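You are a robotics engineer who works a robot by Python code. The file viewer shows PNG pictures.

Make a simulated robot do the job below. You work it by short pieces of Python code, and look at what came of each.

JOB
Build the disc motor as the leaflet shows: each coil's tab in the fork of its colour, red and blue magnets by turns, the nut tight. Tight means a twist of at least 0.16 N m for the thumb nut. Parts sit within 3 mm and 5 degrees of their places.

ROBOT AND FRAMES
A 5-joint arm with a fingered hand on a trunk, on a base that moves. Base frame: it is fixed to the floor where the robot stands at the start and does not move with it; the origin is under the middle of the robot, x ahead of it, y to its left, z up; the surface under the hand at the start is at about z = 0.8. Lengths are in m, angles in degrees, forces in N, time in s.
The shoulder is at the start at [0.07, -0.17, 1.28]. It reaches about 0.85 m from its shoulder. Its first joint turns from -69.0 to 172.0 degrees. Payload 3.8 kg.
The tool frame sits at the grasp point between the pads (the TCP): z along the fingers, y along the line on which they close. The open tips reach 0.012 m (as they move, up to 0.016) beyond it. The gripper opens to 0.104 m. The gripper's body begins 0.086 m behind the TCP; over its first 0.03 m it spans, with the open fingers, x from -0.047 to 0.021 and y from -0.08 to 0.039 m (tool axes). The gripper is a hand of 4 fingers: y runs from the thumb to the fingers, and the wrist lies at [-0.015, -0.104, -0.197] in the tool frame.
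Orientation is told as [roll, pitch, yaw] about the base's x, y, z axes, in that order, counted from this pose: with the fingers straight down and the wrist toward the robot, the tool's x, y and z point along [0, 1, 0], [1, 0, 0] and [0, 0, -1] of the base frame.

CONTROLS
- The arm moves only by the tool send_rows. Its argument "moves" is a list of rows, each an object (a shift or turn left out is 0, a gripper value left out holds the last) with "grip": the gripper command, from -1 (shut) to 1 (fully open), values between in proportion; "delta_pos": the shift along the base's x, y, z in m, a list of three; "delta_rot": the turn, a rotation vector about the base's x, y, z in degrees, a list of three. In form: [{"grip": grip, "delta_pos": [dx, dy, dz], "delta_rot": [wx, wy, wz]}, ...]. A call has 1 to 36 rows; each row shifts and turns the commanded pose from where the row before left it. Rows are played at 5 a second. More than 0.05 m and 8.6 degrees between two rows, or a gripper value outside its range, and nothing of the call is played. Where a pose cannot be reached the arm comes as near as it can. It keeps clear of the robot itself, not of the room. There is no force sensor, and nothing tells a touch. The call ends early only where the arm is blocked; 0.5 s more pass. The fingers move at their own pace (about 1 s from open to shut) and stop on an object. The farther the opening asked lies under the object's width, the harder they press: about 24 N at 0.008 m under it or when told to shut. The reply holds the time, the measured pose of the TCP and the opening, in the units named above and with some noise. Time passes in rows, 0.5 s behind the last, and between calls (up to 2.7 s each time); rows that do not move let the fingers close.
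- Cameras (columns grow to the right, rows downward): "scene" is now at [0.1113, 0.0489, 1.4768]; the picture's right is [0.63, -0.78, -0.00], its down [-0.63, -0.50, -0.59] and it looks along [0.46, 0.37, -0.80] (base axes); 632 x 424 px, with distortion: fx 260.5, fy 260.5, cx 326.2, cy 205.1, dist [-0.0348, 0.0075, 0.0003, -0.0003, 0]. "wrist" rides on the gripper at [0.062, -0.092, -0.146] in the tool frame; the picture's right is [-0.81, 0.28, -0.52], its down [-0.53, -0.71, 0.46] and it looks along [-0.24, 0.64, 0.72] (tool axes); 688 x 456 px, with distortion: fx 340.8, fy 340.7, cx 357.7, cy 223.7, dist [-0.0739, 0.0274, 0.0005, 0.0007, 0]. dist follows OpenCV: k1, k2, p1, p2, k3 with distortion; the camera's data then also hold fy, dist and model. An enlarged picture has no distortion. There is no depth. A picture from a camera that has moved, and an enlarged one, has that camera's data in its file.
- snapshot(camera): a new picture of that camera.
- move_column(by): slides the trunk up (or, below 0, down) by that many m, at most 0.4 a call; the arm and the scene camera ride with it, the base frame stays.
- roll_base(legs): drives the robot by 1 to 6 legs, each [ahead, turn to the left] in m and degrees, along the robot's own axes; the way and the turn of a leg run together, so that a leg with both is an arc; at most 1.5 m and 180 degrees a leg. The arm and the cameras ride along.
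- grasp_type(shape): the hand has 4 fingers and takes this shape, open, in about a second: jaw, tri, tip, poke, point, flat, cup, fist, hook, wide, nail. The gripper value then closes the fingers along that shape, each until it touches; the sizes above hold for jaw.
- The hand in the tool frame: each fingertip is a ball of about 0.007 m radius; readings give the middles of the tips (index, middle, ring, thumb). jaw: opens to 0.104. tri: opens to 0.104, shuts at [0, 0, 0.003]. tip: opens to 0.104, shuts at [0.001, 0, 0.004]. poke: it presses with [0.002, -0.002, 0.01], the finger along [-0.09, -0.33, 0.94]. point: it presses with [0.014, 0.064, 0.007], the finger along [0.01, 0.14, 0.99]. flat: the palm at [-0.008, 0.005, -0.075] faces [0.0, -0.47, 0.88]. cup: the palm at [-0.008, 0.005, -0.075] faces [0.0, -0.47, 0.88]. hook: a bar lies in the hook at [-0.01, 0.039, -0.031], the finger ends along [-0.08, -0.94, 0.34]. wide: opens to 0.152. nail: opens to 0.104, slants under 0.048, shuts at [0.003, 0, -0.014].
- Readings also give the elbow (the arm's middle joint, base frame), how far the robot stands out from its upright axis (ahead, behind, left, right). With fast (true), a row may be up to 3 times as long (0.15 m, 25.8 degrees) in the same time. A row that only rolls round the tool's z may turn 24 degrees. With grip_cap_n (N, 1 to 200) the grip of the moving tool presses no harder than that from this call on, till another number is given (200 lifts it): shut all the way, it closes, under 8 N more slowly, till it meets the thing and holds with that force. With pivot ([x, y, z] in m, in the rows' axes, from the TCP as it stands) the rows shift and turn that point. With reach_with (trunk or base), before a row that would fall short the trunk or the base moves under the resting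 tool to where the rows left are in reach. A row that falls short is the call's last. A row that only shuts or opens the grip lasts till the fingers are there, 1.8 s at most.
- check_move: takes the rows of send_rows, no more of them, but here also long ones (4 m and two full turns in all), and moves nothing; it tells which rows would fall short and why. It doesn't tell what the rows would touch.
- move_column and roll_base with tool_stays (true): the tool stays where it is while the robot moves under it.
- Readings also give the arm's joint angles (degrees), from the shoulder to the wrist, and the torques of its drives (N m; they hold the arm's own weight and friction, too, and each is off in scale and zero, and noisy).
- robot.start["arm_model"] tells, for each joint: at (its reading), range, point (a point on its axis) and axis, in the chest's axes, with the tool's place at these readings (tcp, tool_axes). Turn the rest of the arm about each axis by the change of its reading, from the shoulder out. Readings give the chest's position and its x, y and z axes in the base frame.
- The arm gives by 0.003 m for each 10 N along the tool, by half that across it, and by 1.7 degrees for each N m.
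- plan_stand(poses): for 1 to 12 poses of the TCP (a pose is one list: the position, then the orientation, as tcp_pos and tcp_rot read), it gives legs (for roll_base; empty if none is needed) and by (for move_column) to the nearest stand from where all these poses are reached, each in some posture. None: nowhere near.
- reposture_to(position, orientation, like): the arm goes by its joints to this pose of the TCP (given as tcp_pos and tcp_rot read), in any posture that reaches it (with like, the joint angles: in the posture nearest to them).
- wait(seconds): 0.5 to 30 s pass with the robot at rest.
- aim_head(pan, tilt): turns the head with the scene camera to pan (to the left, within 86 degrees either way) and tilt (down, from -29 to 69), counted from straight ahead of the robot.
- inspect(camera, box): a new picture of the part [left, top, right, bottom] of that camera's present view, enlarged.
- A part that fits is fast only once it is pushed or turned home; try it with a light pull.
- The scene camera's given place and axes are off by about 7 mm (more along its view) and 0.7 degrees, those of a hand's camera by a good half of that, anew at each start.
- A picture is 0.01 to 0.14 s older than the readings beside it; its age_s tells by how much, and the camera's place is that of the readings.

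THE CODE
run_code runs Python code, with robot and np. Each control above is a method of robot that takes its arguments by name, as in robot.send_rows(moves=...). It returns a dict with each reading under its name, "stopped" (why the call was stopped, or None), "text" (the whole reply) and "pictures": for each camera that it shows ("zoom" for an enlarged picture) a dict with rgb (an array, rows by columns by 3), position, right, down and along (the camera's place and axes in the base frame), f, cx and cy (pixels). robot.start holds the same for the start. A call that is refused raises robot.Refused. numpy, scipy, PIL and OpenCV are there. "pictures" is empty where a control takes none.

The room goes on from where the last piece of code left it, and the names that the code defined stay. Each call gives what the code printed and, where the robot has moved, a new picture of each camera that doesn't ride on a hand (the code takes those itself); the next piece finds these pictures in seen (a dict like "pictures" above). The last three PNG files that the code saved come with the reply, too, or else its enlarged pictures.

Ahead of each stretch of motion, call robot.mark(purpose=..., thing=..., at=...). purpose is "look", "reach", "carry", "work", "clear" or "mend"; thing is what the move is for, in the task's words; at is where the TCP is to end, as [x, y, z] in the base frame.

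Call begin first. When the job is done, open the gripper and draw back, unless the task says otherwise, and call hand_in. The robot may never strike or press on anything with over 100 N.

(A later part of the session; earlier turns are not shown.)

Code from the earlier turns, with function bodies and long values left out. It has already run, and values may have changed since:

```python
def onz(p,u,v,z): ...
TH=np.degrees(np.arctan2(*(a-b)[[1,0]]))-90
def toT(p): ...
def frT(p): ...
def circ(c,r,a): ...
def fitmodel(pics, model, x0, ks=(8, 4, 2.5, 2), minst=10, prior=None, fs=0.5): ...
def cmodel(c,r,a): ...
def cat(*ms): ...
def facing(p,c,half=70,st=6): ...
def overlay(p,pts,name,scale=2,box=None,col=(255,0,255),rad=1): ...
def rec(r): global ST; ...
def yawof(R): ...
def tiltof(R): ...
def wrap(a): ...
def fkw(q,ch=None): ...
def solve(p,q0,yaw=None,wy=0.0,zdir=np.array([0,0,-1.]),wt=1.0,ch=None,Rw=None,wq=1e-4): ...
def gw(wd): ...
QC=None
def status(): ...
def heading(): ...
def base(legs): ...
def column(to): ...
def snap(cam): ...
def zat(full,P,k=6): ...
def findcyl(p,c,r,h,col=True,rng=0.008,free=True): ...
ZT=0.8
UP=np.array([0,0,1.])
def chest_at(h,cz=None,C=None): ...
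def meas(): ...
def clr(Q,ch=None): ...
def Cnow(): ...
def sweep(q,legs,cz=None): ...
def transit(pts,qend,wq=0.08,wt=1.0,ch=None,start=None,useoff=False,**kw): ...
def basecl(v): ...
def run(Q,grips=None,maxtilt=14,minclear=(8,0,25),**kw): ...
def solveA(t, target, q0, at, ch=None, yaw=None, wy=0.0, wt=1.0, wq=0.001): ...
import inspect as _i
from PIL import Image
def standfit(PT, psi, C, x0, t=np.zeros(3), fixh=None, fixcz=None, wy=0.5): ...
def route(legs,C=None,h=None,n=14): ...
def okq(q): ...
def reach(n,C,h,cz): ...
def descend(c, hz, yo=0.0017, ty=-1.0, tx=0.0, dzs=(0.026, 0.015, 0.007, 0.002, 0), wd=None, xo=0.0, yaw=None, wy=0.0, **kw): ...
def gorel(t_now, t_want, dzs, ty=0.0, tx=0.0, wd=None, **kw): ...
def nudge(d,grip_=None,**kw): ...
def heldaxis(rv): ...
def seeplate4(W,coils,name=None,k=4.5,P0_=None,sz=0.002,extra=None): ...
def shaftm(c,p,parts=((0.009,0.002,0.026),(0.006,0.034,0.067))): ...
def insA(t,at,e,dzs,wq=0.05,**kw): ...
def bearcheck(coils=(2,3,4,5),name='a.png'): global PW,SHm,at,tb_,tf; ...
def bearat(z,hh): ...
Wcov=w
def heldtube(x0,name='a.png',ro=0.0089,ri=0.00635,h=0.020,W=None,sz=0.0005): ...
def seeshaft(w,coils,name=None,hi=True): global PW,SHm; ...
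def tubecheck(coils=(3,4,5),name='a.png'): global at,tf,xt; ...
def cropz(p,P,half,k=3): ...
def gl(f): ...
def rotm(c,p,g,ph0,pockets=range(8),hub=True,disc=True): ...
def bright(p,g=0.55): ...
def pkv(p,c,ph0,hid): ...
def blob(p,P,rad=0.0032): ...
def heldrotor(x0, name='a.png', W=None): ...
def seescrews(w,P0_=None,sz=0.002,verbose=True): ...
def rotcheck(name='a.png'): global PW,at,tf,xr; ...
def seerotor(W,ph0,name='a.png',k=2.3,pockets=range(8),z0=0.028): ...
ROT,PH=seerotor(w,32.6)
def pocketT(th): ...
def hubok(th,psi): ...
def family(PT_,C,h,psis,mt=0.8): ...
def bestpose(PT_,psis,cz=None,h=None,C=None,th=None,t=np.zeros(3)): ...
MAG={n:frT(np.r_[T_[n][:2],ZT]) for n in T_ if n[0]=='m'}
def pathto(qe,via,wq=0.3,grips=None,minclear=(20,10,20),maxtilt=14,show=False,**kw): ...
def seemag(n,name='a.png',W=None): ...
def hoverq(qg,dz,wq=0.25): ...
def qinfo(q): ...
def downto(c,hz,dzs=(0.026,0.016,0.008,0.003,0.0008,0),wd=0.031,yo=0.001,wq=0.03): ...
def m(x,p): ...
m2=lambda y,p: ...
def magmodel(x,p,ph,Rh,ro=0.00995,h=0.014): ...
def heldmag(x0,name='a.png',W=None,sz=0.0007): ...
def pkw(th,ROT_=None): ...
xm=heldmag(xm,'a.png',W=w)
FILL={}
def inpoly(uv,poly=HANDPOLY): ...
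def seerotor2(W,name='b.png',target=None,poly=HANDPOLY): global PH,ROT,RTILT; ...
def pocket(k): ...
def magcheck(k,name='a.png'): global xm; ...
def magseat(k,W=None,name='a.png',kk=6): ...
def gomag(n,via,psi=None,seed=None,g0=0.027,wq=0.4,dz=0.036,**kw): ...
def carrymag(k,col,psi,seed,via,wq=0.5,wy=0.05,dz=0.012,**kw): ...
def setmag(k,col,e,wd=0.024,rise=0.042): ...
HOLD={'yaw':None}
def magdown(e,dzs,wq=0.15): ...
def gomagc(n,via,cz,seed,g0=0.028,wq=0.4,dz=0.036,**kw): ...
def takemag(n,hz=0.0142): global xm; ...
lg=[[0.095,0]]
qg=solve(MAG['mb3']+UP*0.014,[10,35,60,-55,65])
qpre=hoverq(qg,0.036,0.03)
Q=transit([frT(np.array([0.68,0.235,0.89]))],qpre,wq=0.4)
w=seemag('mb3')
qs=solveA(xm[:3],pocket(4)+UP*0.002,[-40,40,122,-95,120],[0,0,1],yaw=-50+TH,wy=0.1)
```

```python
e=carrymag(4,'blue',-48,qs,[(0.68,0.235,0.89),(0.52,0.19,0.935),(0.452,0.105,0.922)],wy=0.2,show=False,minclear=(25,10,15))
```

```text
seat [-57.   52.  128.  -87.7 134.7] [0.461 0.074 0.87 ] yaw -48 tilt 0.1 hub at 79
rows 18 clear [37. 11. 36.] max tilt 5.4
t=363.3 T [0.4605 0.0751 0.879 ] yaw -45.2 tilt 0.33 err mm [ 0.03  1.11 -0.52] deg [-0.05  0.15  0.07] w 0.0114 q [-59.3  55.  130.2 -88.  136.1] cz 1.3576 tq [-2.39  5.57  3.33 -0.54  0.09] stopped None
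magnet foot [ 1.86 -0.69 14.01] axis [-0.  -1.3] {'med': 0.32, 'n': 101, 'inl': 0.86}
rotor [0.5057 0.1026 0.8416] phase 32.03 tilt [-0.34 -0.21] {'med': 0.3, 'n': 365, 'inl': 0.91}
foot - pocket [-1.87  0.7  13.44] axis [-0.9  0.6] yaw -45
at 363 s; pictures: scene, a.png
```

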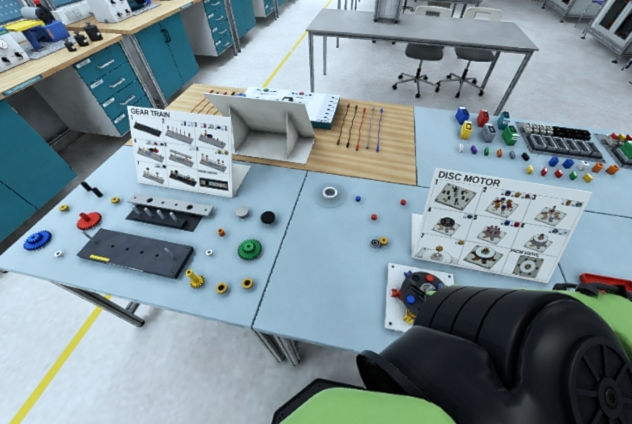

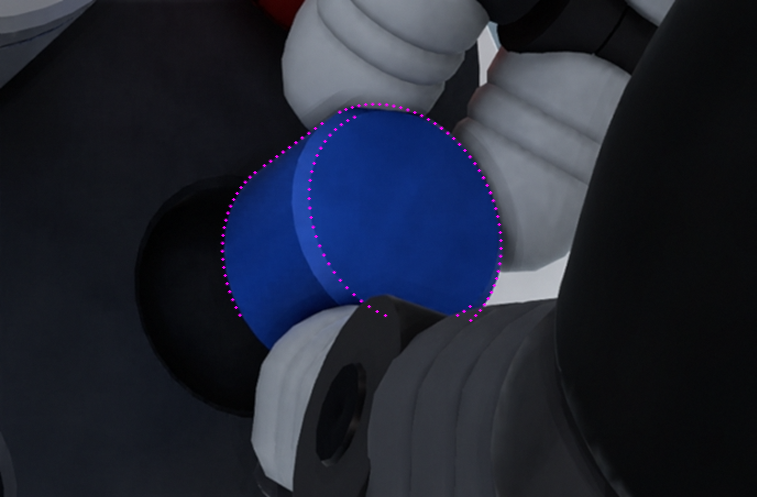

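```python
setmag(4,'blue',e,wd=0.0215)
```

```text
t=364.0 T [0.4615 0.074  0.8687] yaw -48.2 tilt 0.57 err mm [-0.82  0.61 -0.92] deg [-0.1   0.05 -0.07] w 0.0114 q [-56.3  51.5 127.8 -88.7 134.4] cz 1.3576 tq [-2.8   6.55  3.63 -0.41  0.09] stopped None
magnet foot [ 1.86 -1.01 13.67] axis [-0.5 -1.9] {'med': 0.31, 'n': 101, 'inl': 0.79}
rotor [0.5045 0.1027 0.8418] phase 32.05 tilt [-0.37 -0.18] {'med': 0.29, 'n': 333, 'inl': 0.91}
foot - pocket [ 0.14 -0.31  3.17] axis [-1.3  0.6] yaw -48
t=364.6 T [0.4632 0.0741 0.8657] yaw -49.6 tilt 0.56 err mm [1.16 0.26 0.32] deg [-0.09  0.07  0.13] w 0.0114 q [-55.   50.  127.  -89.2 133.8] cz 1.3576 tq [-2.76  6.04  3.44 -0.45  0.11] stopped None
t=365.7 T [0.4633 0.0739 0.8656] yaw -49.6 tilt 0.57 err mm [1.3  0.06 0.24] deg [-0.11  0.07  0.14] w 0.0193 q [-55.1  50.1 127.  -89.2 133.8] cz 1.3576 tq [-2.72  5.98  3.41 -0.32  0.05] stopped None
tips [[0.0092, 0.0178, 0.0034], [-0.0085, 0.0153, 0.0052], [-0.0011, -0.0194, 0.0035]]
t=367.0 T [0.4626 0.0719 0.9062] yaw -41.9 tilt 2.51 err mm [ 0.83 -1.82 -1.22] deg [-0.18 -0.    0.13] w 0.0274 q [-65.   63.6 135.  -90.2 142.9] cz 1.3576 tq [-2.27  4.84  3.7  -0.41  0.11] stopped None
rotor [0.5048 0.1009 0.842 ] phase 31.85 tilt [-0.4  -0.16] {'med': 0.23, 'n': 291, 'inl': 0.92}
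pocket 4 magnet top over disc 8.2 {'med': 0.34, 'n': 47, 'inl': 0.74}
at 367 s; pictures: scene, b.png, a.png
```

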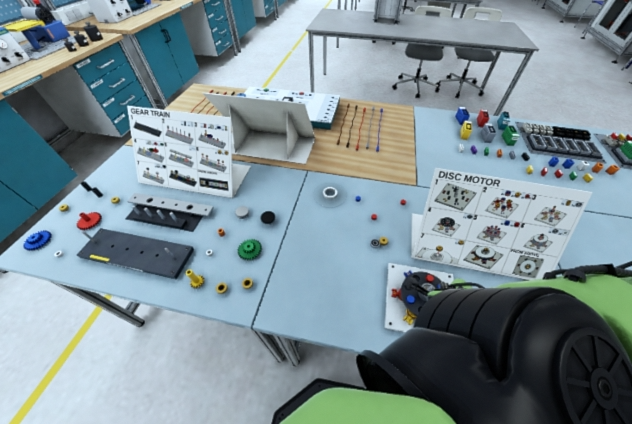

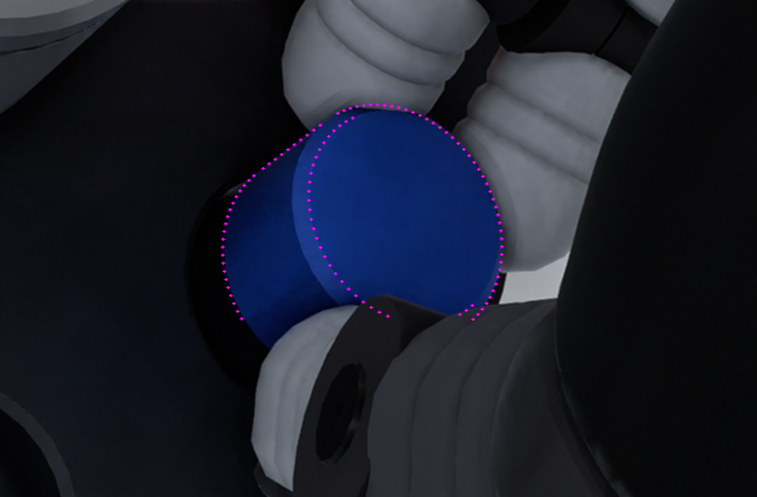

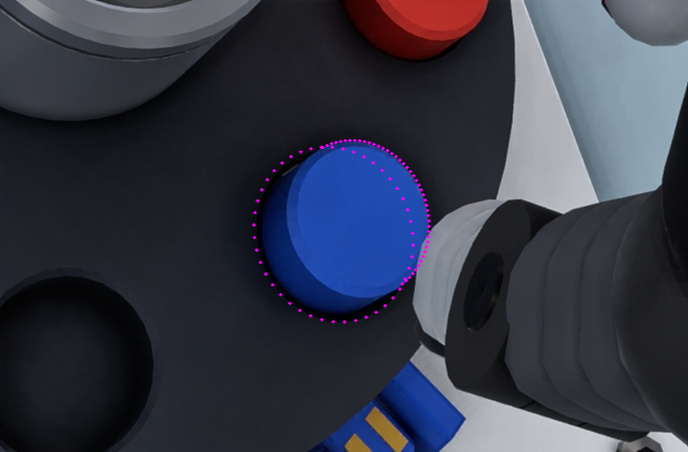

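```python
C=Cnow();h=heading()
x,e_,tl,dy=standfit(toT(pocket(3)+UP*0.015),-77,C,np.r_[h,140,-35,30,112,-100,138],fixh=h); print(x.round(1),tl,dy)
robot.mark(purpose="reach",thing="red magnet",at=[float(v) for v in MAG['mr3']+UP*0.014])
ch=chest_at(h,x[1]/100); qg=solve(MAG['mr3']+UP*0.014,[15,28,50,-45,50],ch=ch); print(qg.round(1),tiltof(fkw(qg,ch)[1]))
assert qg[2]>22
column(x[1]/100); qk3=x[2:]
w=gomag('mr3',[(0.55,0.17,0.945),(0.70,0.255,0.90)],seed=qg,g0=0.028,minclear=(25,10,20))
takemag('mr3')
```

```text
[  46.6  141.4  -33.9   30.6  113.4 -103.6  135.5] 1.50854534271605e-14 -5.684341886080802e-14
[ 19.2  29.6  42.1 -38.5  50.8] 0.0
cz [-0.0526, 0.2737, 1.4132] None t 368.2
grasp [ 18.7  29.6  43.4 -39.3  51. ] [0.786 0.267 0.815] yaw -8 tilt 0.0 [ 95. 181.  31.]
rows 15 clear [53. 44. 67.] max tilt 3.3
t=371.6 T [0.7854 0.2689 0.8514] yaw -13.5 tilt 0.22 err mm [-0.64  1.86  0.35] deg [ 0.22  0.08 -0.18] w 0.0326 q [ 15.2  31.4  56.2 -51.5  57.1] cz 1.4132 tq [ 9.23 11.06  4.92  0.34  0.11] stopped None
mr3 [0.7845 0.2638 0.8001] r 9.96 h 12.00 {'med': 0.09, 'n': 58, 'inl': 1.0}
[ 18.4  29.9  43.3 -39.3  51.8] [0.786 0.262 0.814] yaw -9 tilt 0.0
t=373.1 T [0.7842 0.2634 0.8141] yaw -9.5 tilt 0.18 err mm [-1.49  1.43  0.27] deg [ 0.19  0.04 -0.4 ] w 0.0303 q [ 18.1  29.9  43.9 -39.8  52.2] cz 1.4132 tq [ 9.4  11.03  4.22  0.58  0.07] stopped None
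tcp over table 13.7
t=374.4 T [0.7843 0.2627 0.8145] yaw -9.5 tilt 0.14 err mm [-1.38  0.71  0.68] deg [ 0.15  0.01 -0.43] w 0.0116 q [ 18.1  29.9  44.  -39.8  52.3] cz 1.4132 tq [ 9.26 10.11  4.77  0.44  0.07] stopped None
tips [[0.0092, 0.0116, 0.0043], [-0.0077, 0.0107, 0.0039], [0.0003, -0.0168, 0.0029]]
magnet foot [ 0.63 -0.82 16.44] axis [-0.7 -0.5] {'med': 0.35, 'n': 90, 'inl': 0.73}
at 374 s; pictures: scene, a.png, b.png
```

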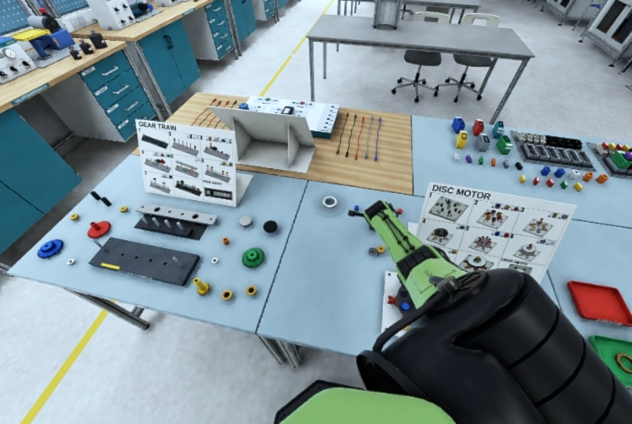

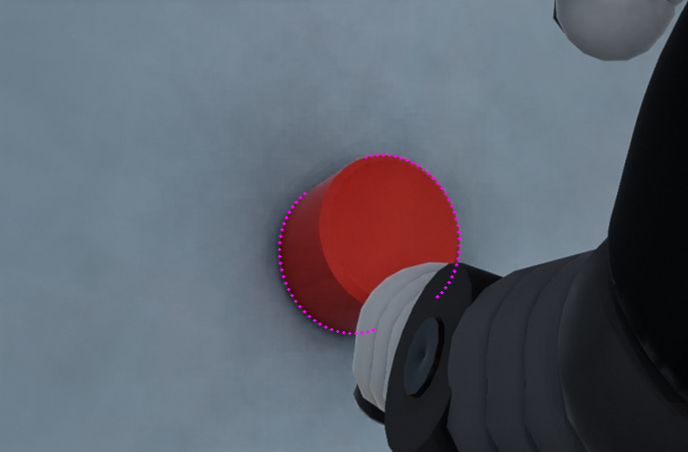

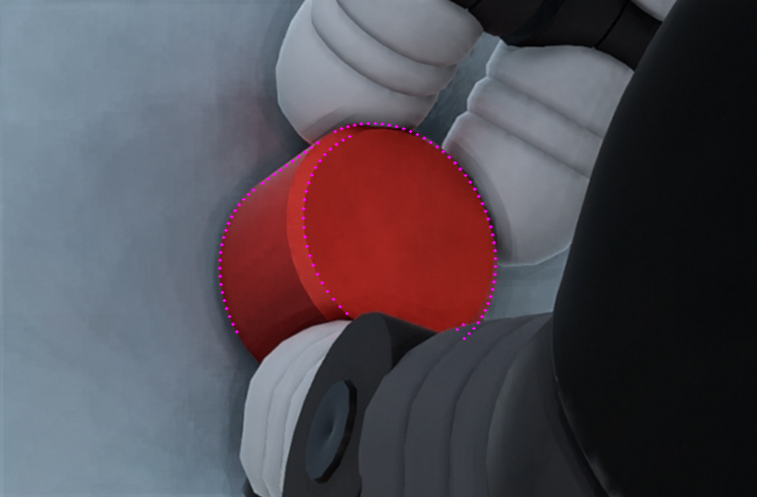

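```python
HOLD['yaw']=-77
e=carrymag(3,'red',-77,qk3,[(0.68,0.26,0.885),(0.50,0.215,0.92),(0.452,0.14,0.91)],wy=0.2,show=False,minclear=(25,8,15))
assert abs(xm[3]*30)<0.1 and abs(xm[4]*30)<0.1 and np.hypot(e[0],e[1])<0.006
setmag(3,'red',e,wd=0.0225)
```

```text
seat [ -34.4   30.9  114.5 -104.1  135.4] [0.456 0.111 0.87 ] yaw -77 tilt 0.1 hub at 63
rows 17 clear [69. 17. 36.] max tilt 7.4
t=378.8 T [0.4538 0.1126 0.8811] yaw -74.6 tilt 0.10 err mm [-1.99  1.07  0.99] deg [ 0.01  0.05 -0.3 ] w 0.0127 q [ -35.7   31.9  117.2 -105.   134.7] cz 1.4132 tq [-1.78  7.13  4.05 -0.34  0.06] stopped None
magnet foot [ 1.43 -1.28 15.4 ] axis [-0.1 -1.4] {'med': 0.33, 'n': 97, 'inl': 0.84}
rotor [0.5048 0.1029 0.8419] phase 31.52 tilt [-0.26 -0.04] {'med': 0.29, 'n': 335, 'inl': 0.92}
foot - pocket [-1.34 -0.43 13.84] axis [-0.5  1.2] yaw -75
t=379.6 T [0.4546 0.1122 0.8694] yaw -78.1 tilt 0.56 err mm [-2.35  0.19 -0.37] deg [-0.06 -0.03 -0.31] w 0.0127 q [ -33.6   30.5  114.  -105.3  136.1] cz 1.4132 tq [-1.29  6.75  4.52 -0.51  0.1 ] stopped None
magnet foot [ 1.55 -1.2  15.27] axis [ 0.1 -0.9] {'med': 0.24, 'n': 96, 'inl': 0.83}
rotor [0.5042 0.1018 0.8414] phase 31.37 tilt [-0.41 -0.05] {'med': 0.27, 'n': 299, 'inl': 0.91}
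foot - pocket [ 0.34 -0.16  2.88] axis [0.1 0.3] yaw -78
t=380.5 T [0.4544 0.1122 0.8657] yaw -78.2 tilt 0.34 err mm [-2.22  0.08 -0.07] deg [ 0.    0.07 -0.25] w 0.0127 q [ -33.4   30.2  113.2 -104.7  135.9] cz 1.4132 tq [-0.63  6.2   4.16 -0.51  0.02] stopped None
t=381.8 T [0.4543 0.1128 0.8656] yaw -78.2 tilt 0.33 err mm [-2.39  0.64 -0.1 ] deg [ 0.04  0.12 -0.27] w 0.0206 q [ -33.3   30.1  113.2 -104.7  135.9] cz 1.4132 tq [-1.26  6.94  4.44 -0.38  0.11] stopped None
tips [[0.0096, 0.0181, 0.0036], [-0.007, 0.0176, 0.0037], [-0.0006, -0.019, 0.0025]]
t=383.0 T [0.4553 0.1122 0.9083] yaw -68.2 tilt 0.40 err mm [-1.32  0.14  0.56] deg [ 0.17 -0.03 -0.22] w 0.0258 q [ -39.    35.5  123.6 -105.8  132.4] cz 1.4132 tq [-1.86  6.36  4.26 -0.48  0.09] stopped None
rotor [0.5048 0.1013 0.8431] phase 31.52 tilt [-0.36  0.13] {'med': 0.22, 'n': 242, 'inl': 0.93}
pocket 3 magnet top over disc 7.5 {'med': 0.26, 'n': 43, 'inl': 0.81}
at 383 s; pictures: scene, b.png, a.png
```

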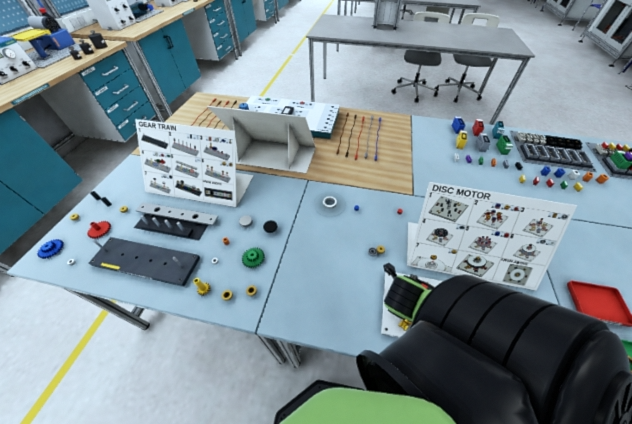

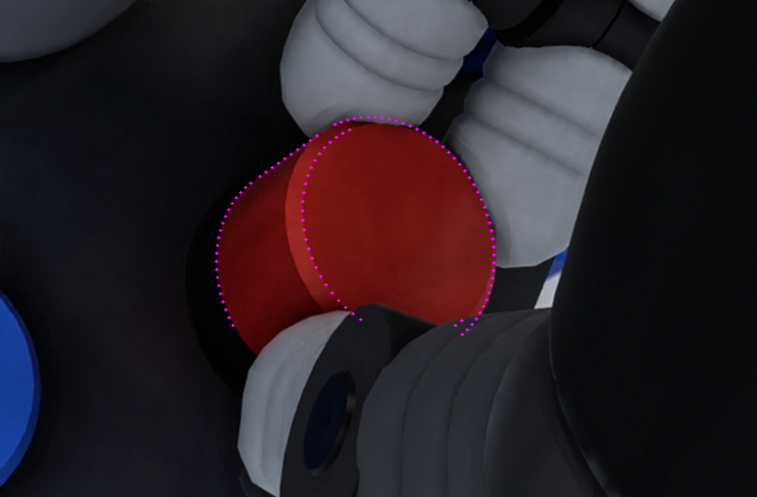

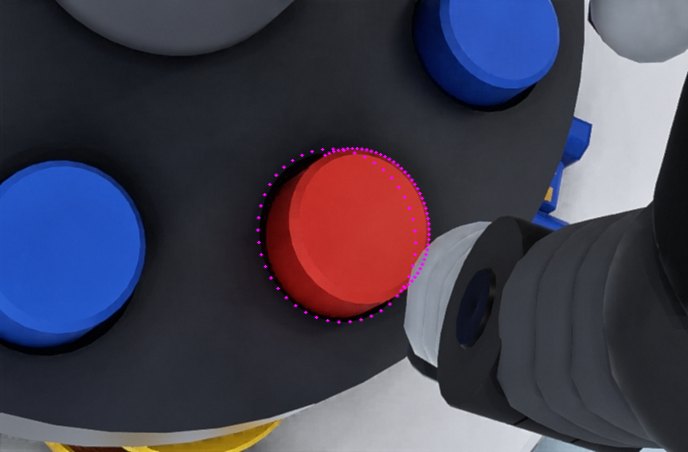

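```python
w=gomagc('mb2',[(0.475,0.19,0.935),(0.66,0.30,0.955)],1.312,[40,27,35,-55,40],g0=0.026,minclear=(25,10,20))
Image.fromarray(w['rgb']).save('w.png'); Wcov2=w
takemag('mb2')
x,e_,tl,dy=standfit(toT(pocket(0)+UP*0.015),-28,C,np.r_[h,136.5,-35,48,115,-75,112],fixh=h); print(x.round(1),tl,dy)
```

```text
grasp [ 36.9  29.6  36.8 -48.   41. ] yaw -7 tilt 0.0 [156. 179.  30.]
pre [164. 170.  66.] [163. 260. 167.]
rows 18 clear [115.  12. 126.] max tilt 5.8
t=386.9 T [0.8576 0.3334 0.9531] yaw -10.5 tilt 0.05 err mm [-0.5   0.16  2.09] deg [ 0.    0.02 -0.04] w 0.0312 q [ 34.6  31.   48.2 -58.7  44.6] cz 1.4132 tq [13.04  9.23  5.51  0.55  0.1 ] stopped None
cz [-0.0531, 0.2749, 1.3125] None t 388.7
mb2 [0.8601 0.3331 0.8001] r 9.94 h 11.92 {'med': 0.09, 'n': 68, 'inl': 1.0}
[ 37.6  29.7  35.6 -47.4  40.7] [0.86  0.333 0.815] yaw -7 tilt 0.0
t=390.0 T [0.8576 0.3326 0.8149] yaw -7.3 tilt 0.25 err mm [-2.77 -0.64  0.25] deg [ 0.01  0.24 -0.31] w 0.0276 q [ 37.3  29.6  36.3 -48.   41. ] cz 1.3125 tq [14.25  8.44  4.96  0.69  0.1 ] stopped None
tcp over table 14.1
t=391.1 T [0.8576 0.3328 0.8149] yaw -7.4 tilt 0.26 err mm [-2.76 -0.45  0.21] deg [ 0.03  0.25 -0.34] w 0.011 q [ 37.3  29.6  36.3 -48.1  41.1] cz 1.3125 tq [13.49  8.81  5.26  0.56  0.1 ] stopped None
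tips [[0.0079, 0.0131, 0.0043], [-0.009, 0.0139, 0.0043], [-0.0008, -0.015, 0.0027]]
magnet foot [-0.68  0.96 15.63] axis [-0.2 -0.5] {'med': 0.34, 'n': 90, 'inl': 0.81}
[ 46.6 137.7 -42.8  50.5 116.8 -75.5 109.7] 1.9899685317983282e-14 -2.842170943040401e-14
at 391 s; pictures: scene, a.png, w.png, b.png
```

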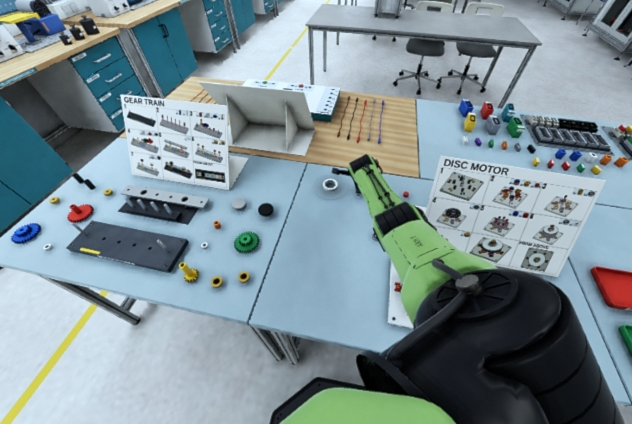

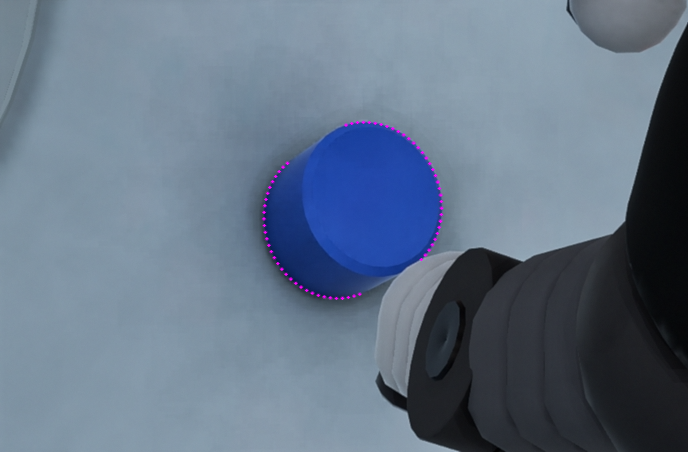

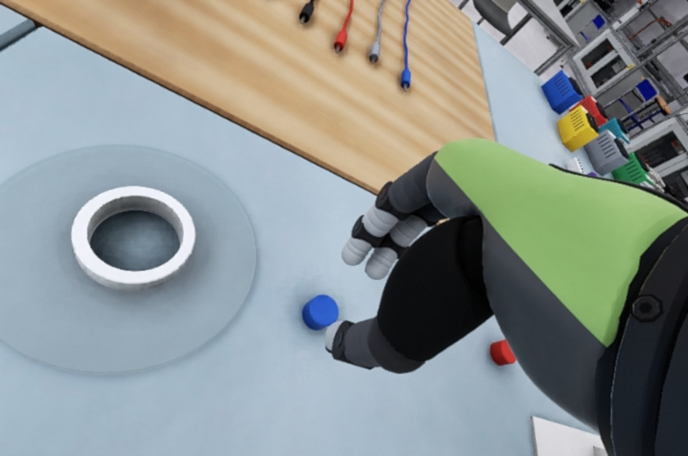

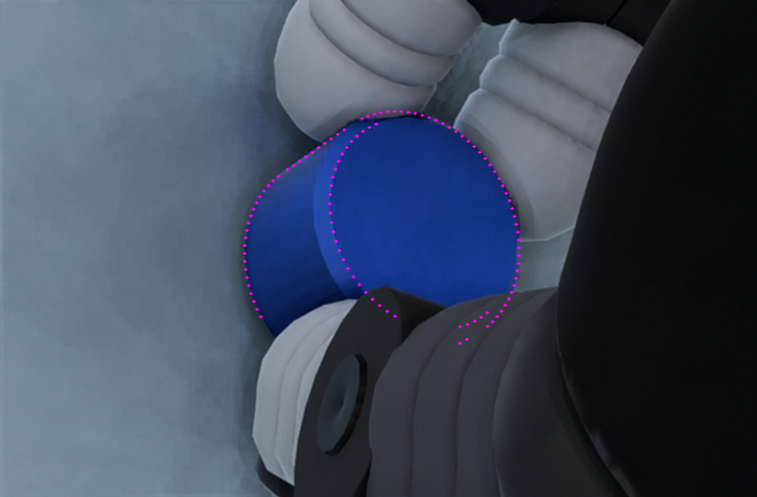

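```python
print(status(),FILL,x.round(1))
assert abs(ST['clock']-391.1)<0.2 and abs(x[1]-137.7)<0.3
qk0=x[2:].copy()
robot.mark(purpose="carry",thing="blue magnet",at=[float(v) for v in pocket(0)+UP*0.013])
column(x[1]/100); HOLD['yaw']=-28
qs=solveA(xm[:3],pocket(0)+UP*0.002,qk0,[0,0,1],yaw=-28+TH,wy=0.2); print('seat',qinfo(qs),'hub at %.0f'%wrap(PH+180-(yawof(fkw(qs)[1])-TH)))
qe=hoverq(qs,0.010,0.15)
pathto(qe,[(0.72,0.27,0.90),(0.59,0.18,0.90)],wq=0.4,minclear=(25,8,15),acc=0.008)
e=magcheck(0)
```

```text
t=391.1 T [0.8576 0.3328 0.8149] yaw -7.4 tilt 0.26 err mm [-2.76 -0.45  0.21] deg [ 0.03  0.25 -0.34] w 0.011 q [ 37.3  29.6  36.3 -48.1  41.1] cz 1.3125 tq [13.49  8.81  5.26  0.56  0.1 ] stopped None
None {6: 'b', 5: 'r', 7: 'r', 2: 'b', 4: 'b', 3: 'r'} [ 46.6 137.7 -42.8  50.5 116.8 -75.5 109.7]
cz [-0.054, 0.2753, 1.3754] None t 392.4
seat [-43.7  51.6 117.8 -75.7 110.5] [0.547 0.129 0.87 ] yaw -27 tilt 0.2 hub at -121
rows 15 clear [49. 26. 95.] max tilt 4.7
t=395.7 T [0.5462 0.1282 0.881 ] yaw -24.3 tilt 0.72 err mm [-0.5  -0.14  0.45] deg [-0.11 -0.01  0.36] w 0.0116 q [-46.4  55.2 120.  -74.9 111.9] cz 1.3754 tq [-0.11  8.02  3.47 -0.3   0.05] stopped None
magnet foot [-0.98  0.78 15.44] axis [-1.4 -1.3] {'med': 0.54, 'n': 74, 'inl': 0.65}
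rotor [0.504  0.1029 0.8413] phase 31.45 tilt [-0.18  0.14] {'med': 0.36, 'n': 232, 'inl': 0.88}
foot - pocket [ 0.   -2.07 14.41] axis [-1.1 -1.2] yaw -24
at 396 s; pictures: scene, a.png
```

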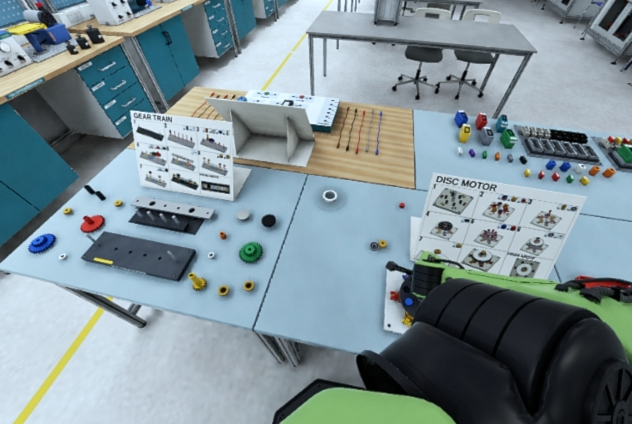

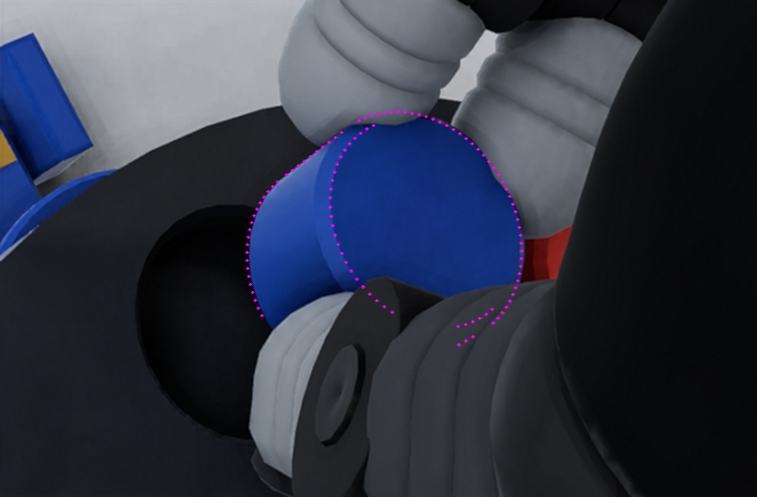

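```python
setmag(0,'blue',e,wd=0.023)
```

```text
t=396.4 T [0.5449 0.1292 0.8712] yaw -28.4 tilt 0.45 err mm [-1.86 -1.23  1.48] deg [-0.15  0.14  0.19] w 0.0116 q [-43.4  51.2 118.  -76.3 110.9] cz 1.3754 tq [-0.17  8.31  3.72 -0.07  0.08] stopped None
magnet foot [-0.74  0.54 14.86] axis [-1.3 -0.9] {'med': 0.36, 'n': 83, 'inl': 0.7}
rotor [0.5039 0.1026 0.8424] phase 31.37 tilt [-0.21 -0.02] {'med': 0.38, 'n': 198, 'inl': 0.9}
foot - pocket [-1.52 -0.35  4.01] axis [-1.2 -0.3] yaw -28
t=397.2 T [0.5486 0.1276 0.8663] yaw -28.9 tilt 0.36 err mm [ 0.41 -2.96  1.8 ] deg [-0.27 -0.04  0.03] w 0.0116 q [-42.1  50.  116.7 -76.2 109.8] cz 1.3754 tq [-1.23  9.08  3.3   0.02  0.14] stopped None
t=398.5 T [0.5489 0.1275 0.8661] yaw -28.9 tilt 0.35 err mm [ 0.68 -3.1   1.5 ] deg [-0.28 -0.04  0.04] w 0.0207 q [-42.1  50.  116.7 -76.1 109.8] cz 1.3754 tq [-0.59  8.44  3.56 -0.12  0.02] stopped None
tips [[0.0083, 0.0197, 0.0041], [-0.0079, 0.0186, 0.0049], [-0.0001, -0.0204, 0.0039]]
t=399.9 T [0.5489 0.1284 0.907 ] yaw -21.2 tilt 2.36 err mm [ 0.73 -2.16  0.5 ] deg [-0.1   0.09  0.07] w 0.0237 q [-51.3  63.1 124.6 -76.1 118. ] cz 1.3754 tq [-0.14  8.28  3.32 -0.33  0.03] stopped None
rotor [0.5048 0.1019 0.8423] phase 31.16 tilt [-0.42  0.23] {'med': 0.3, 'n': 157, 'inl': 0.92}
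pocket 0 magnet top over disc 9.4 {'med': 0.25, 'n': 36, 'inl': 0.89}
at 400 s; pictures: scene, b.png, a.png
```

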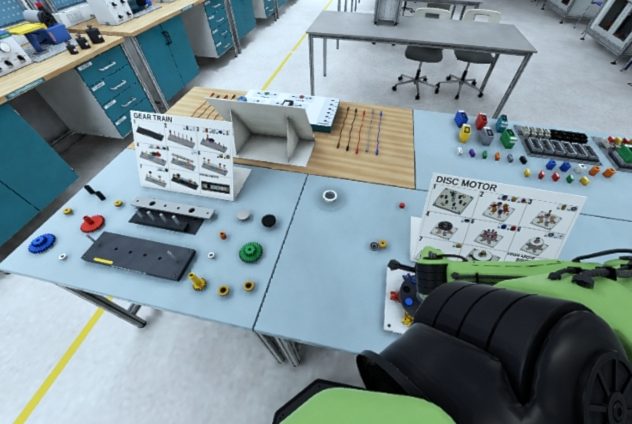

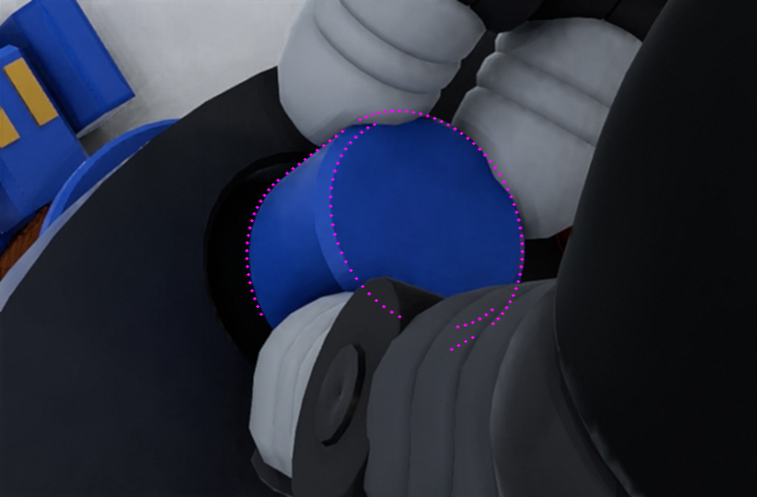

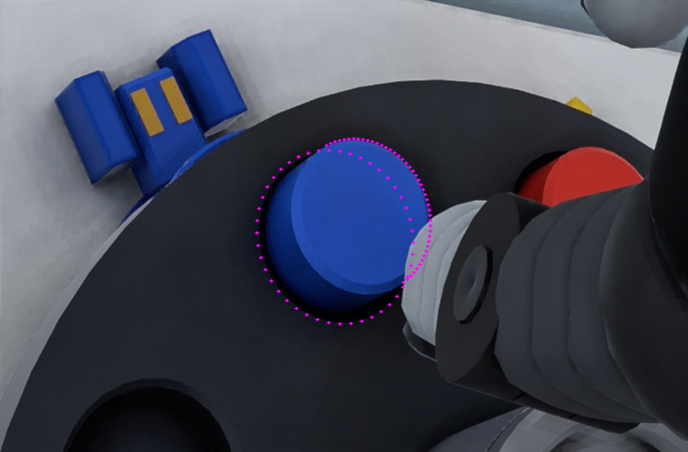

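```python
s=snap('scene'); z=zat(s,MAG['mr4']+UP*0.006,6); c,r_,h_,info=findcyl(z,MAG['mr4'],0.010,0.012,rng=0.012); print(toT(c).round(4),r_,h_); MAG['mr4']=c
C=Cnow();h=heading()
for cz in (1.30,1.315,1.33,1.34):
    ch=chest_at(h,cz); qg=solve(MAG['mr4']+UP*0.014,[30,36,35,-55,60],ch=ch); p,R=fkw(qg,ch); qp_=solve(p+UP*0.036,qg,ch=ch,wq=0.03)
    print(cz,qg.round(1),'yaw %.0f tilt %.1f'%(yawof(R)-TH,tiltof(R)),clr([qg],ch),'pre',clr([qp_],ch),'pre now',clr([qp_]))
x,e_,tl,dy=standfit(toT(pocket(1)+UP*0.015),-36,C,np.r_[h,133.5,-38,48,128,-90,112],fixh=h); print(x.round(1),tl,dy); qk1=x[2:].copy(); czk1=x[1]/100
```

```text
[0.8769 0.1608 0.8001] 0.009595313963247979 0.012094159104476235
1.3 [ 36.2  40.9  27.7 -52.   61.5] yaw -36 tilt 0.0 [ 38. 169.  30.] pre [ 45. 166.  66.] pre now [ 34. 239. 141.]
1.315 [ 38.5  40.3  20.7 -44.7  57.3] yaw -32 tilt 0.0 [ 31. 192.  30.] pre [ 42. 180.  66.] pre now [ 29. 238. 126.]
1.33 [ 43.5  39.8   8.  -31.9  49.3] yaw -26 tilt 0.9 [ 19. 213.  29.] pre [ 37. 197.  66.] pre now [ 27. 240. 112.]
1.34 [ 41.   39.4   9.1 -28.   48.9] yaw -23 tilt 3.1 [ 15. 206.  28.] pre [ 34. 209.  66.] pre now [ 27. 243. 102.]
[ 46.6 134.2 -40.4  46.9 126.8 -91.6 112.4] 2.3575442008498568e-14 0.0
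at 400 s; pictures: 1401_zoom.png
```

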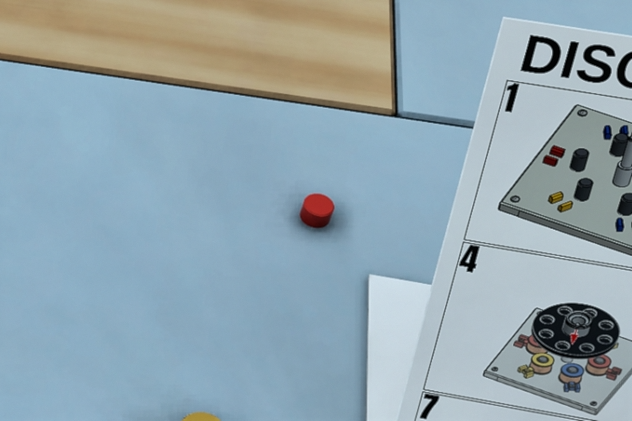

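```python
w=gomagc('mr4',[(0.62,0.22,0.92),(0.78,0.235,0.93)],1.295,[36,41,30,-54,62],g0=0.025,minclear=(25,10,20))
takemag('mr4')
```

```text
grasp [ 35.7  41.1  29.5 -54.   62.5] yaw -37 tilt 0.0 [ 40. 163.  30.]
pre [ 46. 162.  66.] [ 34. 239. 146.]
rows 15 clear [ 34.  33. 122.] max tilt 6.6
t=403.2 T [0.8772 0.1579 0.9305] yaw -43.8 tilt 0.22 err mm [ 0.42 -3.15  0.33] deg [-0.02  0.18  0.1 ] w 0.0303 q [ 35.1  42.7  37.6 -65.3  67.3] cz 1.3754 tq [10.97 12.73  5.19  0.32  0.14] stopped None
cz [-0.0538, 0.2748, 1.2962] None t 404.7
mr4 [0.8772 0.1618 0.8001] r 9.99 h 11.85 {'med': 0.14, 'n': 64, 'inl': 1.0}
[ 35.9  41.1  28.7 -53.2  62.1] [0.877 0.16  0.814] yaw -37 tilt 0.0
t=406.2 T [0.8786 0.1592 0.8123] yaw -37.2 tilt 0.31 err mm [ 1.   -0.99 -0.8 ] deg [ 0.29  0.07 -0.26] w 0.0287 q [ 36.4  41.   28.  -52.9  62. ] cz 1.2961 tq [11.81 11.64  4.84  0.46  0.11] stopped None
tcp over table 12.5
t=407.3 T [0.878  0.1587 0.8128] yaw -36.7 tilt 0.16 err mm [ 0.36 -1.55 -0.33] deg [0.07 0.12 0.18] w 0.0122 q [ 36.4  41.1  27.8 -52.6  61.6] cz 1.2957 tq [11.87 11.72  4.49  0.45  0.01] stopped None
tips [[0.0089, 0.0138, 0.0042], [-0.0094, 0.0127, 0.0036], [0.0005, -0.0152, 0.0029]]
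magnet foot [ 0.28  0.71 14.7 ] axis [-0.3 -0.1] {'med': 0.34, 'n': 91, 'inl': 0.77}
at 407 s; pictures: scene, a.png, b.png
```

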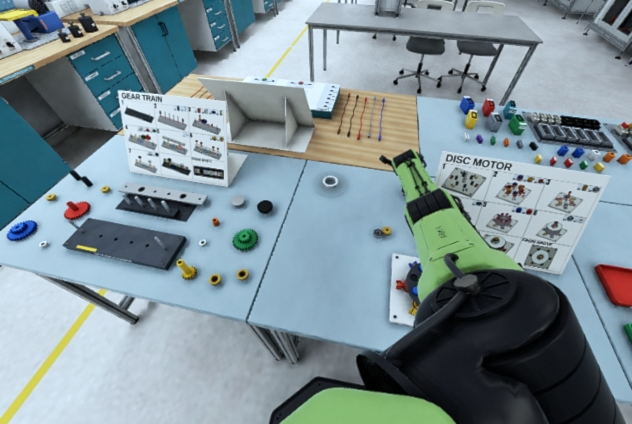

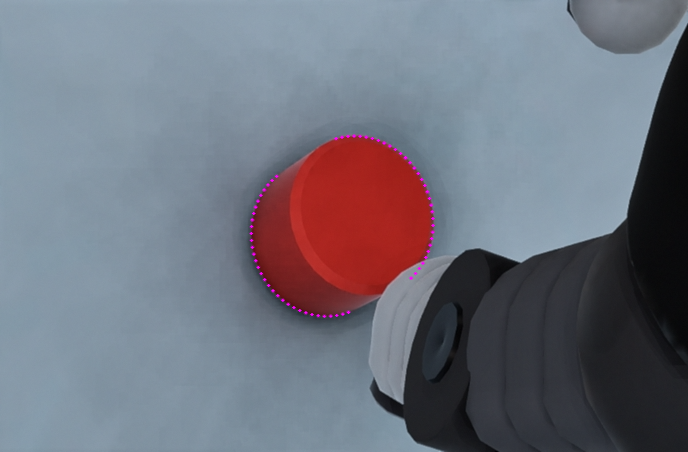

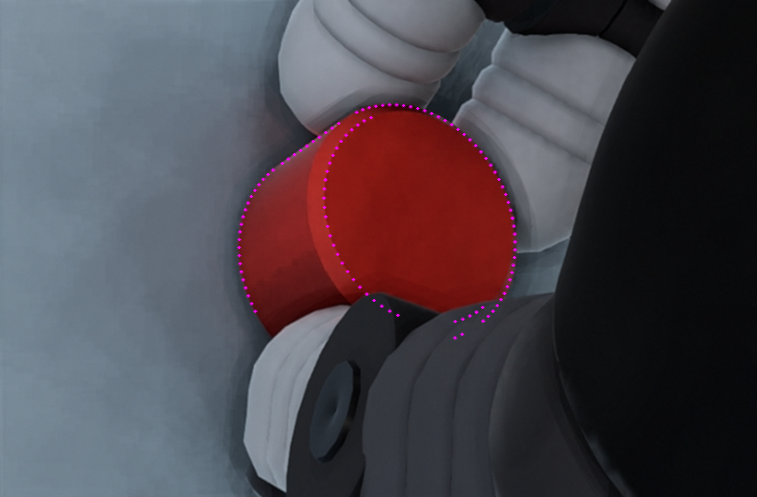

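```python
robot.mark(purpose="carry",thing="red magnet",at=[float(v) for v in pocket(1)+UP*0.013])
column(czk1); HOLD['yaw']=-36
qs=solveA(xm[:3],pocket(1)+UP*0.002,qk1,[0,0,1],yaw=-36+TH,wy=0.2); print('seat',qinfo(qs),'hub at %.0f'%wrap(PH+45+180-(yawof(fkw(qs)[1])-TH)))
qe=hoverq(qs,0.010,0.15)
pathto(qe,[(0.79,0.235,0.88),(0.65,0.25,0.895),(0.55,0.195,0.897)],wq=0.4,minclear=(25,8,15),acc=0.008)
e=magcheck(1)
```

```text
cz [-0.0526, 0.2749, 1.3434] None t 408.5
seat [-40.3  46.7 127.2 -92.1 112.4] [0.516 0.151 0.869] yaw -36 tilt 0.1 hub at -68
rows 17 clear [37. 20. 77.] max tilt 3.5
t=412.4 T [0.5166 0.1492 0.8779] yaw -34.5 tilt 0.66 err mm [ 0.66 -1.46 -0.86] deg [ 0.08 -0.12 -0.28] w 0.0123 q [-42.   49.1 129.2 -92.2 113.4] cz 1.3434 tq [-0.34  7.73  4.29 -0.3   0.08] stopped None
magnet foot [ 1.02 -0.13 13.01] axis [-1.1 -1.1] {'med': 0.38, 'n': 102, 'inl': 0.69}
rotor [0.5054 0.1015 0.8417] phase 30.14 tilt [-0.54  0.06] {'med': 0.24, 'n': 119, 'inl': 0.92}
foot - pocket [-1.09  0.11 13.62] axis [-1.  -0.5] yaw -34
at 412 s; pictures: scene, a.png
```

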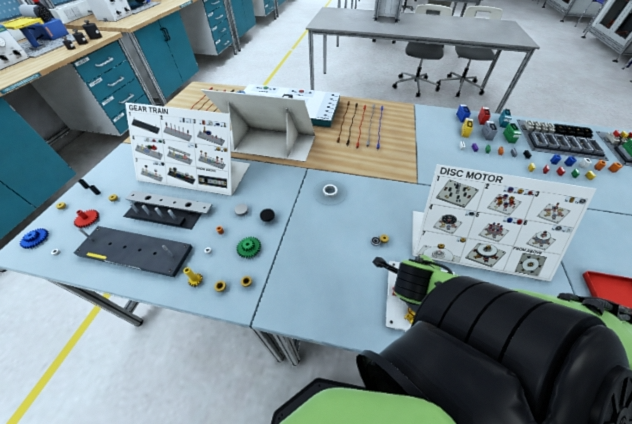

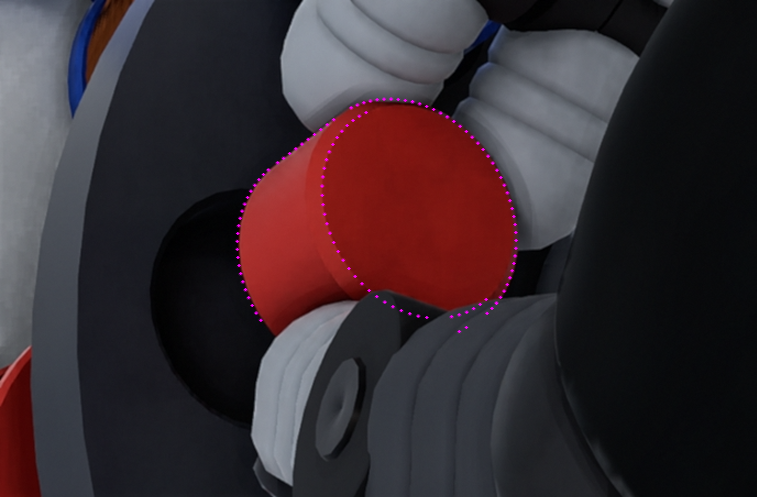

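```python
w=snap('wrist'); seerotor2(w,None,target=1)
z=bright(zat(w,pocket(1),4.5),0.45)
overlay(z,np.vstack([circ(pocket(1)-UP*0.001,0.01037,np.arange(0,360,6.)),circ(pocket(2)+UP*0.007,0.00995,np.arange(0,360,8.))]),'a.png',1.3)
ph,Rh=meas(); print('foot - pocket',(toT(ph+Rh@xm[:3]-pocket(1))*1e3).round(2))
Image.fromarray(bright(w,0.6)['rgb']).save('w.png')
```

```text
rotor [0.5054 0.1015 0.8418] phase 30.19 tilt [-0.55  0.06] {'med': 0.27, 'n': 119, 'inl': 0.93}
foot - pocket [-1.06  0.09 13.62]
at 412 s; pictures: a.png, w.png
```

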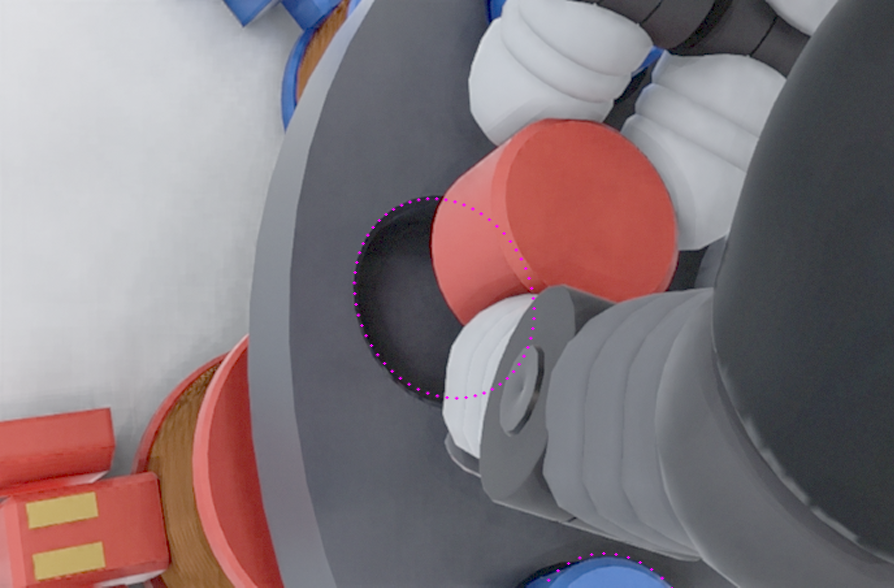

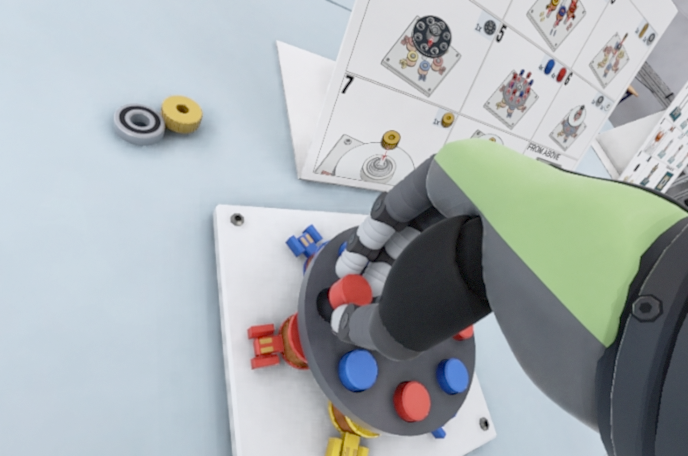

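```python
PH=30.5; PHFIX=30.5
src=_i.getsource(seerotor2).replace("(x[2]-0.842)/0.002*0.3]","(x[2]-0.842)/0.002*0.3,(x[3]*1000-PHFIX)*8]")
exec(src,globals())
setmag(1,'red',e,wd=0.0225)
```

```text
t=413.2 T [0.5167 0.1491 0.869 ] yaw -36.8 tilt 0.50 err mm [-0.28 -1.38  0.35] deg [-0.05 -0.12 -0.2 ] w 0.0108 q [-40.3  46.9 127.  -92.  113.3] cz 1.3434 tq [-0.41  7.82  4.08 -0.22  0.09] stopped None
magnet foot [ 1.33  0.01 13.63] axis [ 0.7 -0.9] {'med': 0.35, 'n': 100, 'inl': 0.75}
rotor [0.5049 0.1011 0.8425] phase 30.50 tilt [-0.56  0.2 ] {'med': 0.32, 'n': 95, 'inl': 0.94}
foot - pocket [0.19 0.6  3.35] axis [0.1 1.5] yaw -37
t=414.0 T [0.5174 0.1504 0.8651] yaw -36.9 tilt 0.23 err mm [ 1.61 -0.3   1.15] deg [ 0.2  -0.25 -0.2 ] w 0.0108 q [-39.5  46.  126.1 -92.2 111.9] cz 1.3431 tq [-1.36  7.67  3.61 -0.14  0.05] stopped None
t=415.3 T [0.5174 0.15   0.8649] yaw -36.9 tilt 0.24 err mm [ 1.56 -0.69  1.  ] deg [ 0.16 -0.24 -0.2 ] w 0.0255 q [-39.5  46.  126.1 -92.1 111.9] cz 1.343 tq [-0.97  8.45  4.13 -0.15  0.09] stopped None
tips [[0.0076, 0.0205, 0.0042], [-0.0082, 0.0182, 0.004], [-0.0015, -0.0216, 0.0037]]
t=416.7 T [0.5181 0.1504 0.9076] yaw -30.4 tilt 3.09 err mm [ 2.28 -0.22  1.8 ] deg [ 0.11 -0.18 -0.11] w 0.0267 q [-45.7  55.6 134.5 -94.  116.7] cz 1.343 tq [-0.9   7.98  4.01 -0.3   0.1 ] stopped None
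rotor [0.5068 0.1022 0.8439] phase 30.50 tilt [-0.46 -0.19] {'med': 0.34, 'n': 82, 'inl': 0.94}
pocket 1 magnet top over disc 8.2 {'med': 1.5, 'n': 37, 'inl': 0.43}
at 417 s; pictures: scene, b.png, a.png
```

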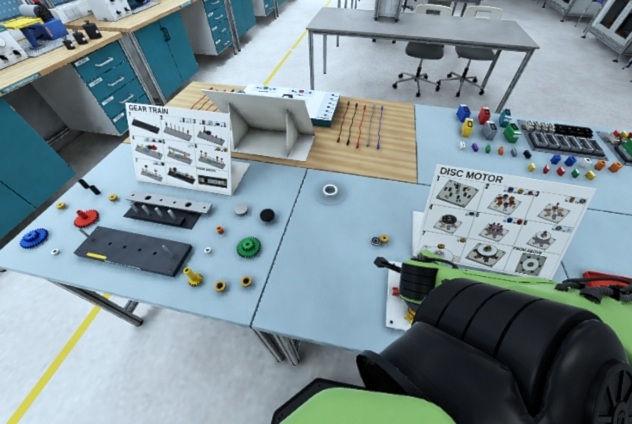

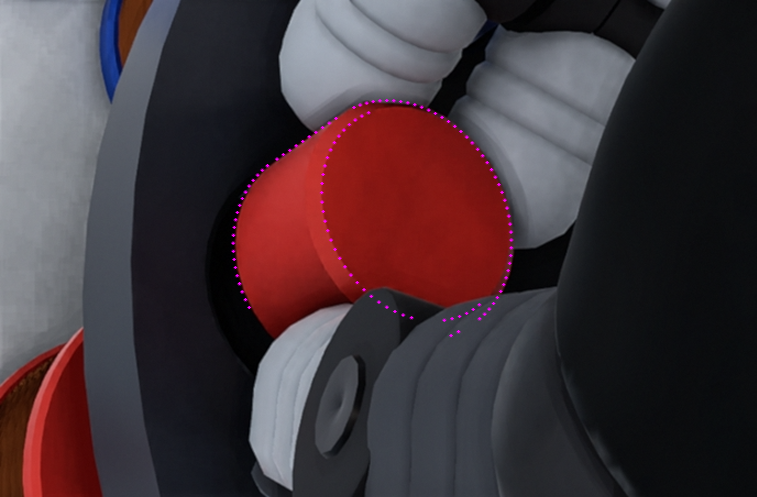

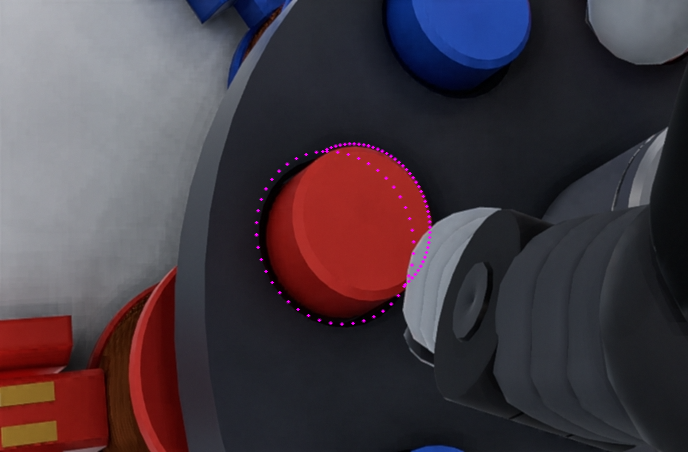

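```python
def covm(c,p,g,disc=True):
    ro,ri,hr,hd,Rd=g
    ms=[cmodel(c+UP*(hr-0.0005),ro,facing(p,c,80,4)+180),cmodel(c+UP*hd,ro,facing(p,c,70,4)),cmodel(c+UP*hr,ri,facing(p,c,70,5))]
    if disc: ms.append(cmodel(c+UP*0.001,Rd,np.arange(0,360,4.)))
    return cat(*ms)
for hr in (0.012,0.016,0.02): print(hr,toT(onz(Wcov2,134,236,ZT+hr)).round(4),toT(onz(Wcov,229,68,ZT+hr)).round(4))
cc=onz(Wcov2,134,236,ZT+0.015); cc[2]=ZT
g0=[0.0275,0.0215,0.015,0.003,0.066]
pa=dict(Wcov2);pb=dict(Wcov);pa['i']=0;pb['i']=1
m=lambda x,p: covm(np.r_[x[2*p['i']:2*p['i']+2],ZT],p,x[4:9])
x0=np.r_[cc[:2],onz(Wcov,229,68,ZT+0.015)[:2],g0]
x,info=fitmodel([pa,pb],m,x0,ks=(7,5,3,2),minst=3); print(toT(np.r_[x[:2],0]).round(4),toT(np.r_[x[2:4],0]).round(4),(x[4:]*1e3).round(2),info)
overlay(pa,m(x,pa)[0],'a.png',box='auto'); overlay(pb,m(x,pb)[0],'b.png',box='auto')
```

```text
0.012 [0.8623 0.4457 0.8121] [0.8614 0.4454 0.8121]
0.016 [0.8605 0.445  0.8161] [0.8566 0.4434 0.8161]
0.02 [0.8588 0.4442 0.8201] [0.8519 0.4414 0.8201]
[0.8638 0.4446 0.    ] [0.8618 0.444  0.    ] [27.36 21.44 16.08  3.79 67.1 ] {'med': 0.21, 'n': 374, 'inl': 0.86}
at 417 s; pictures: a.png, b.png
```

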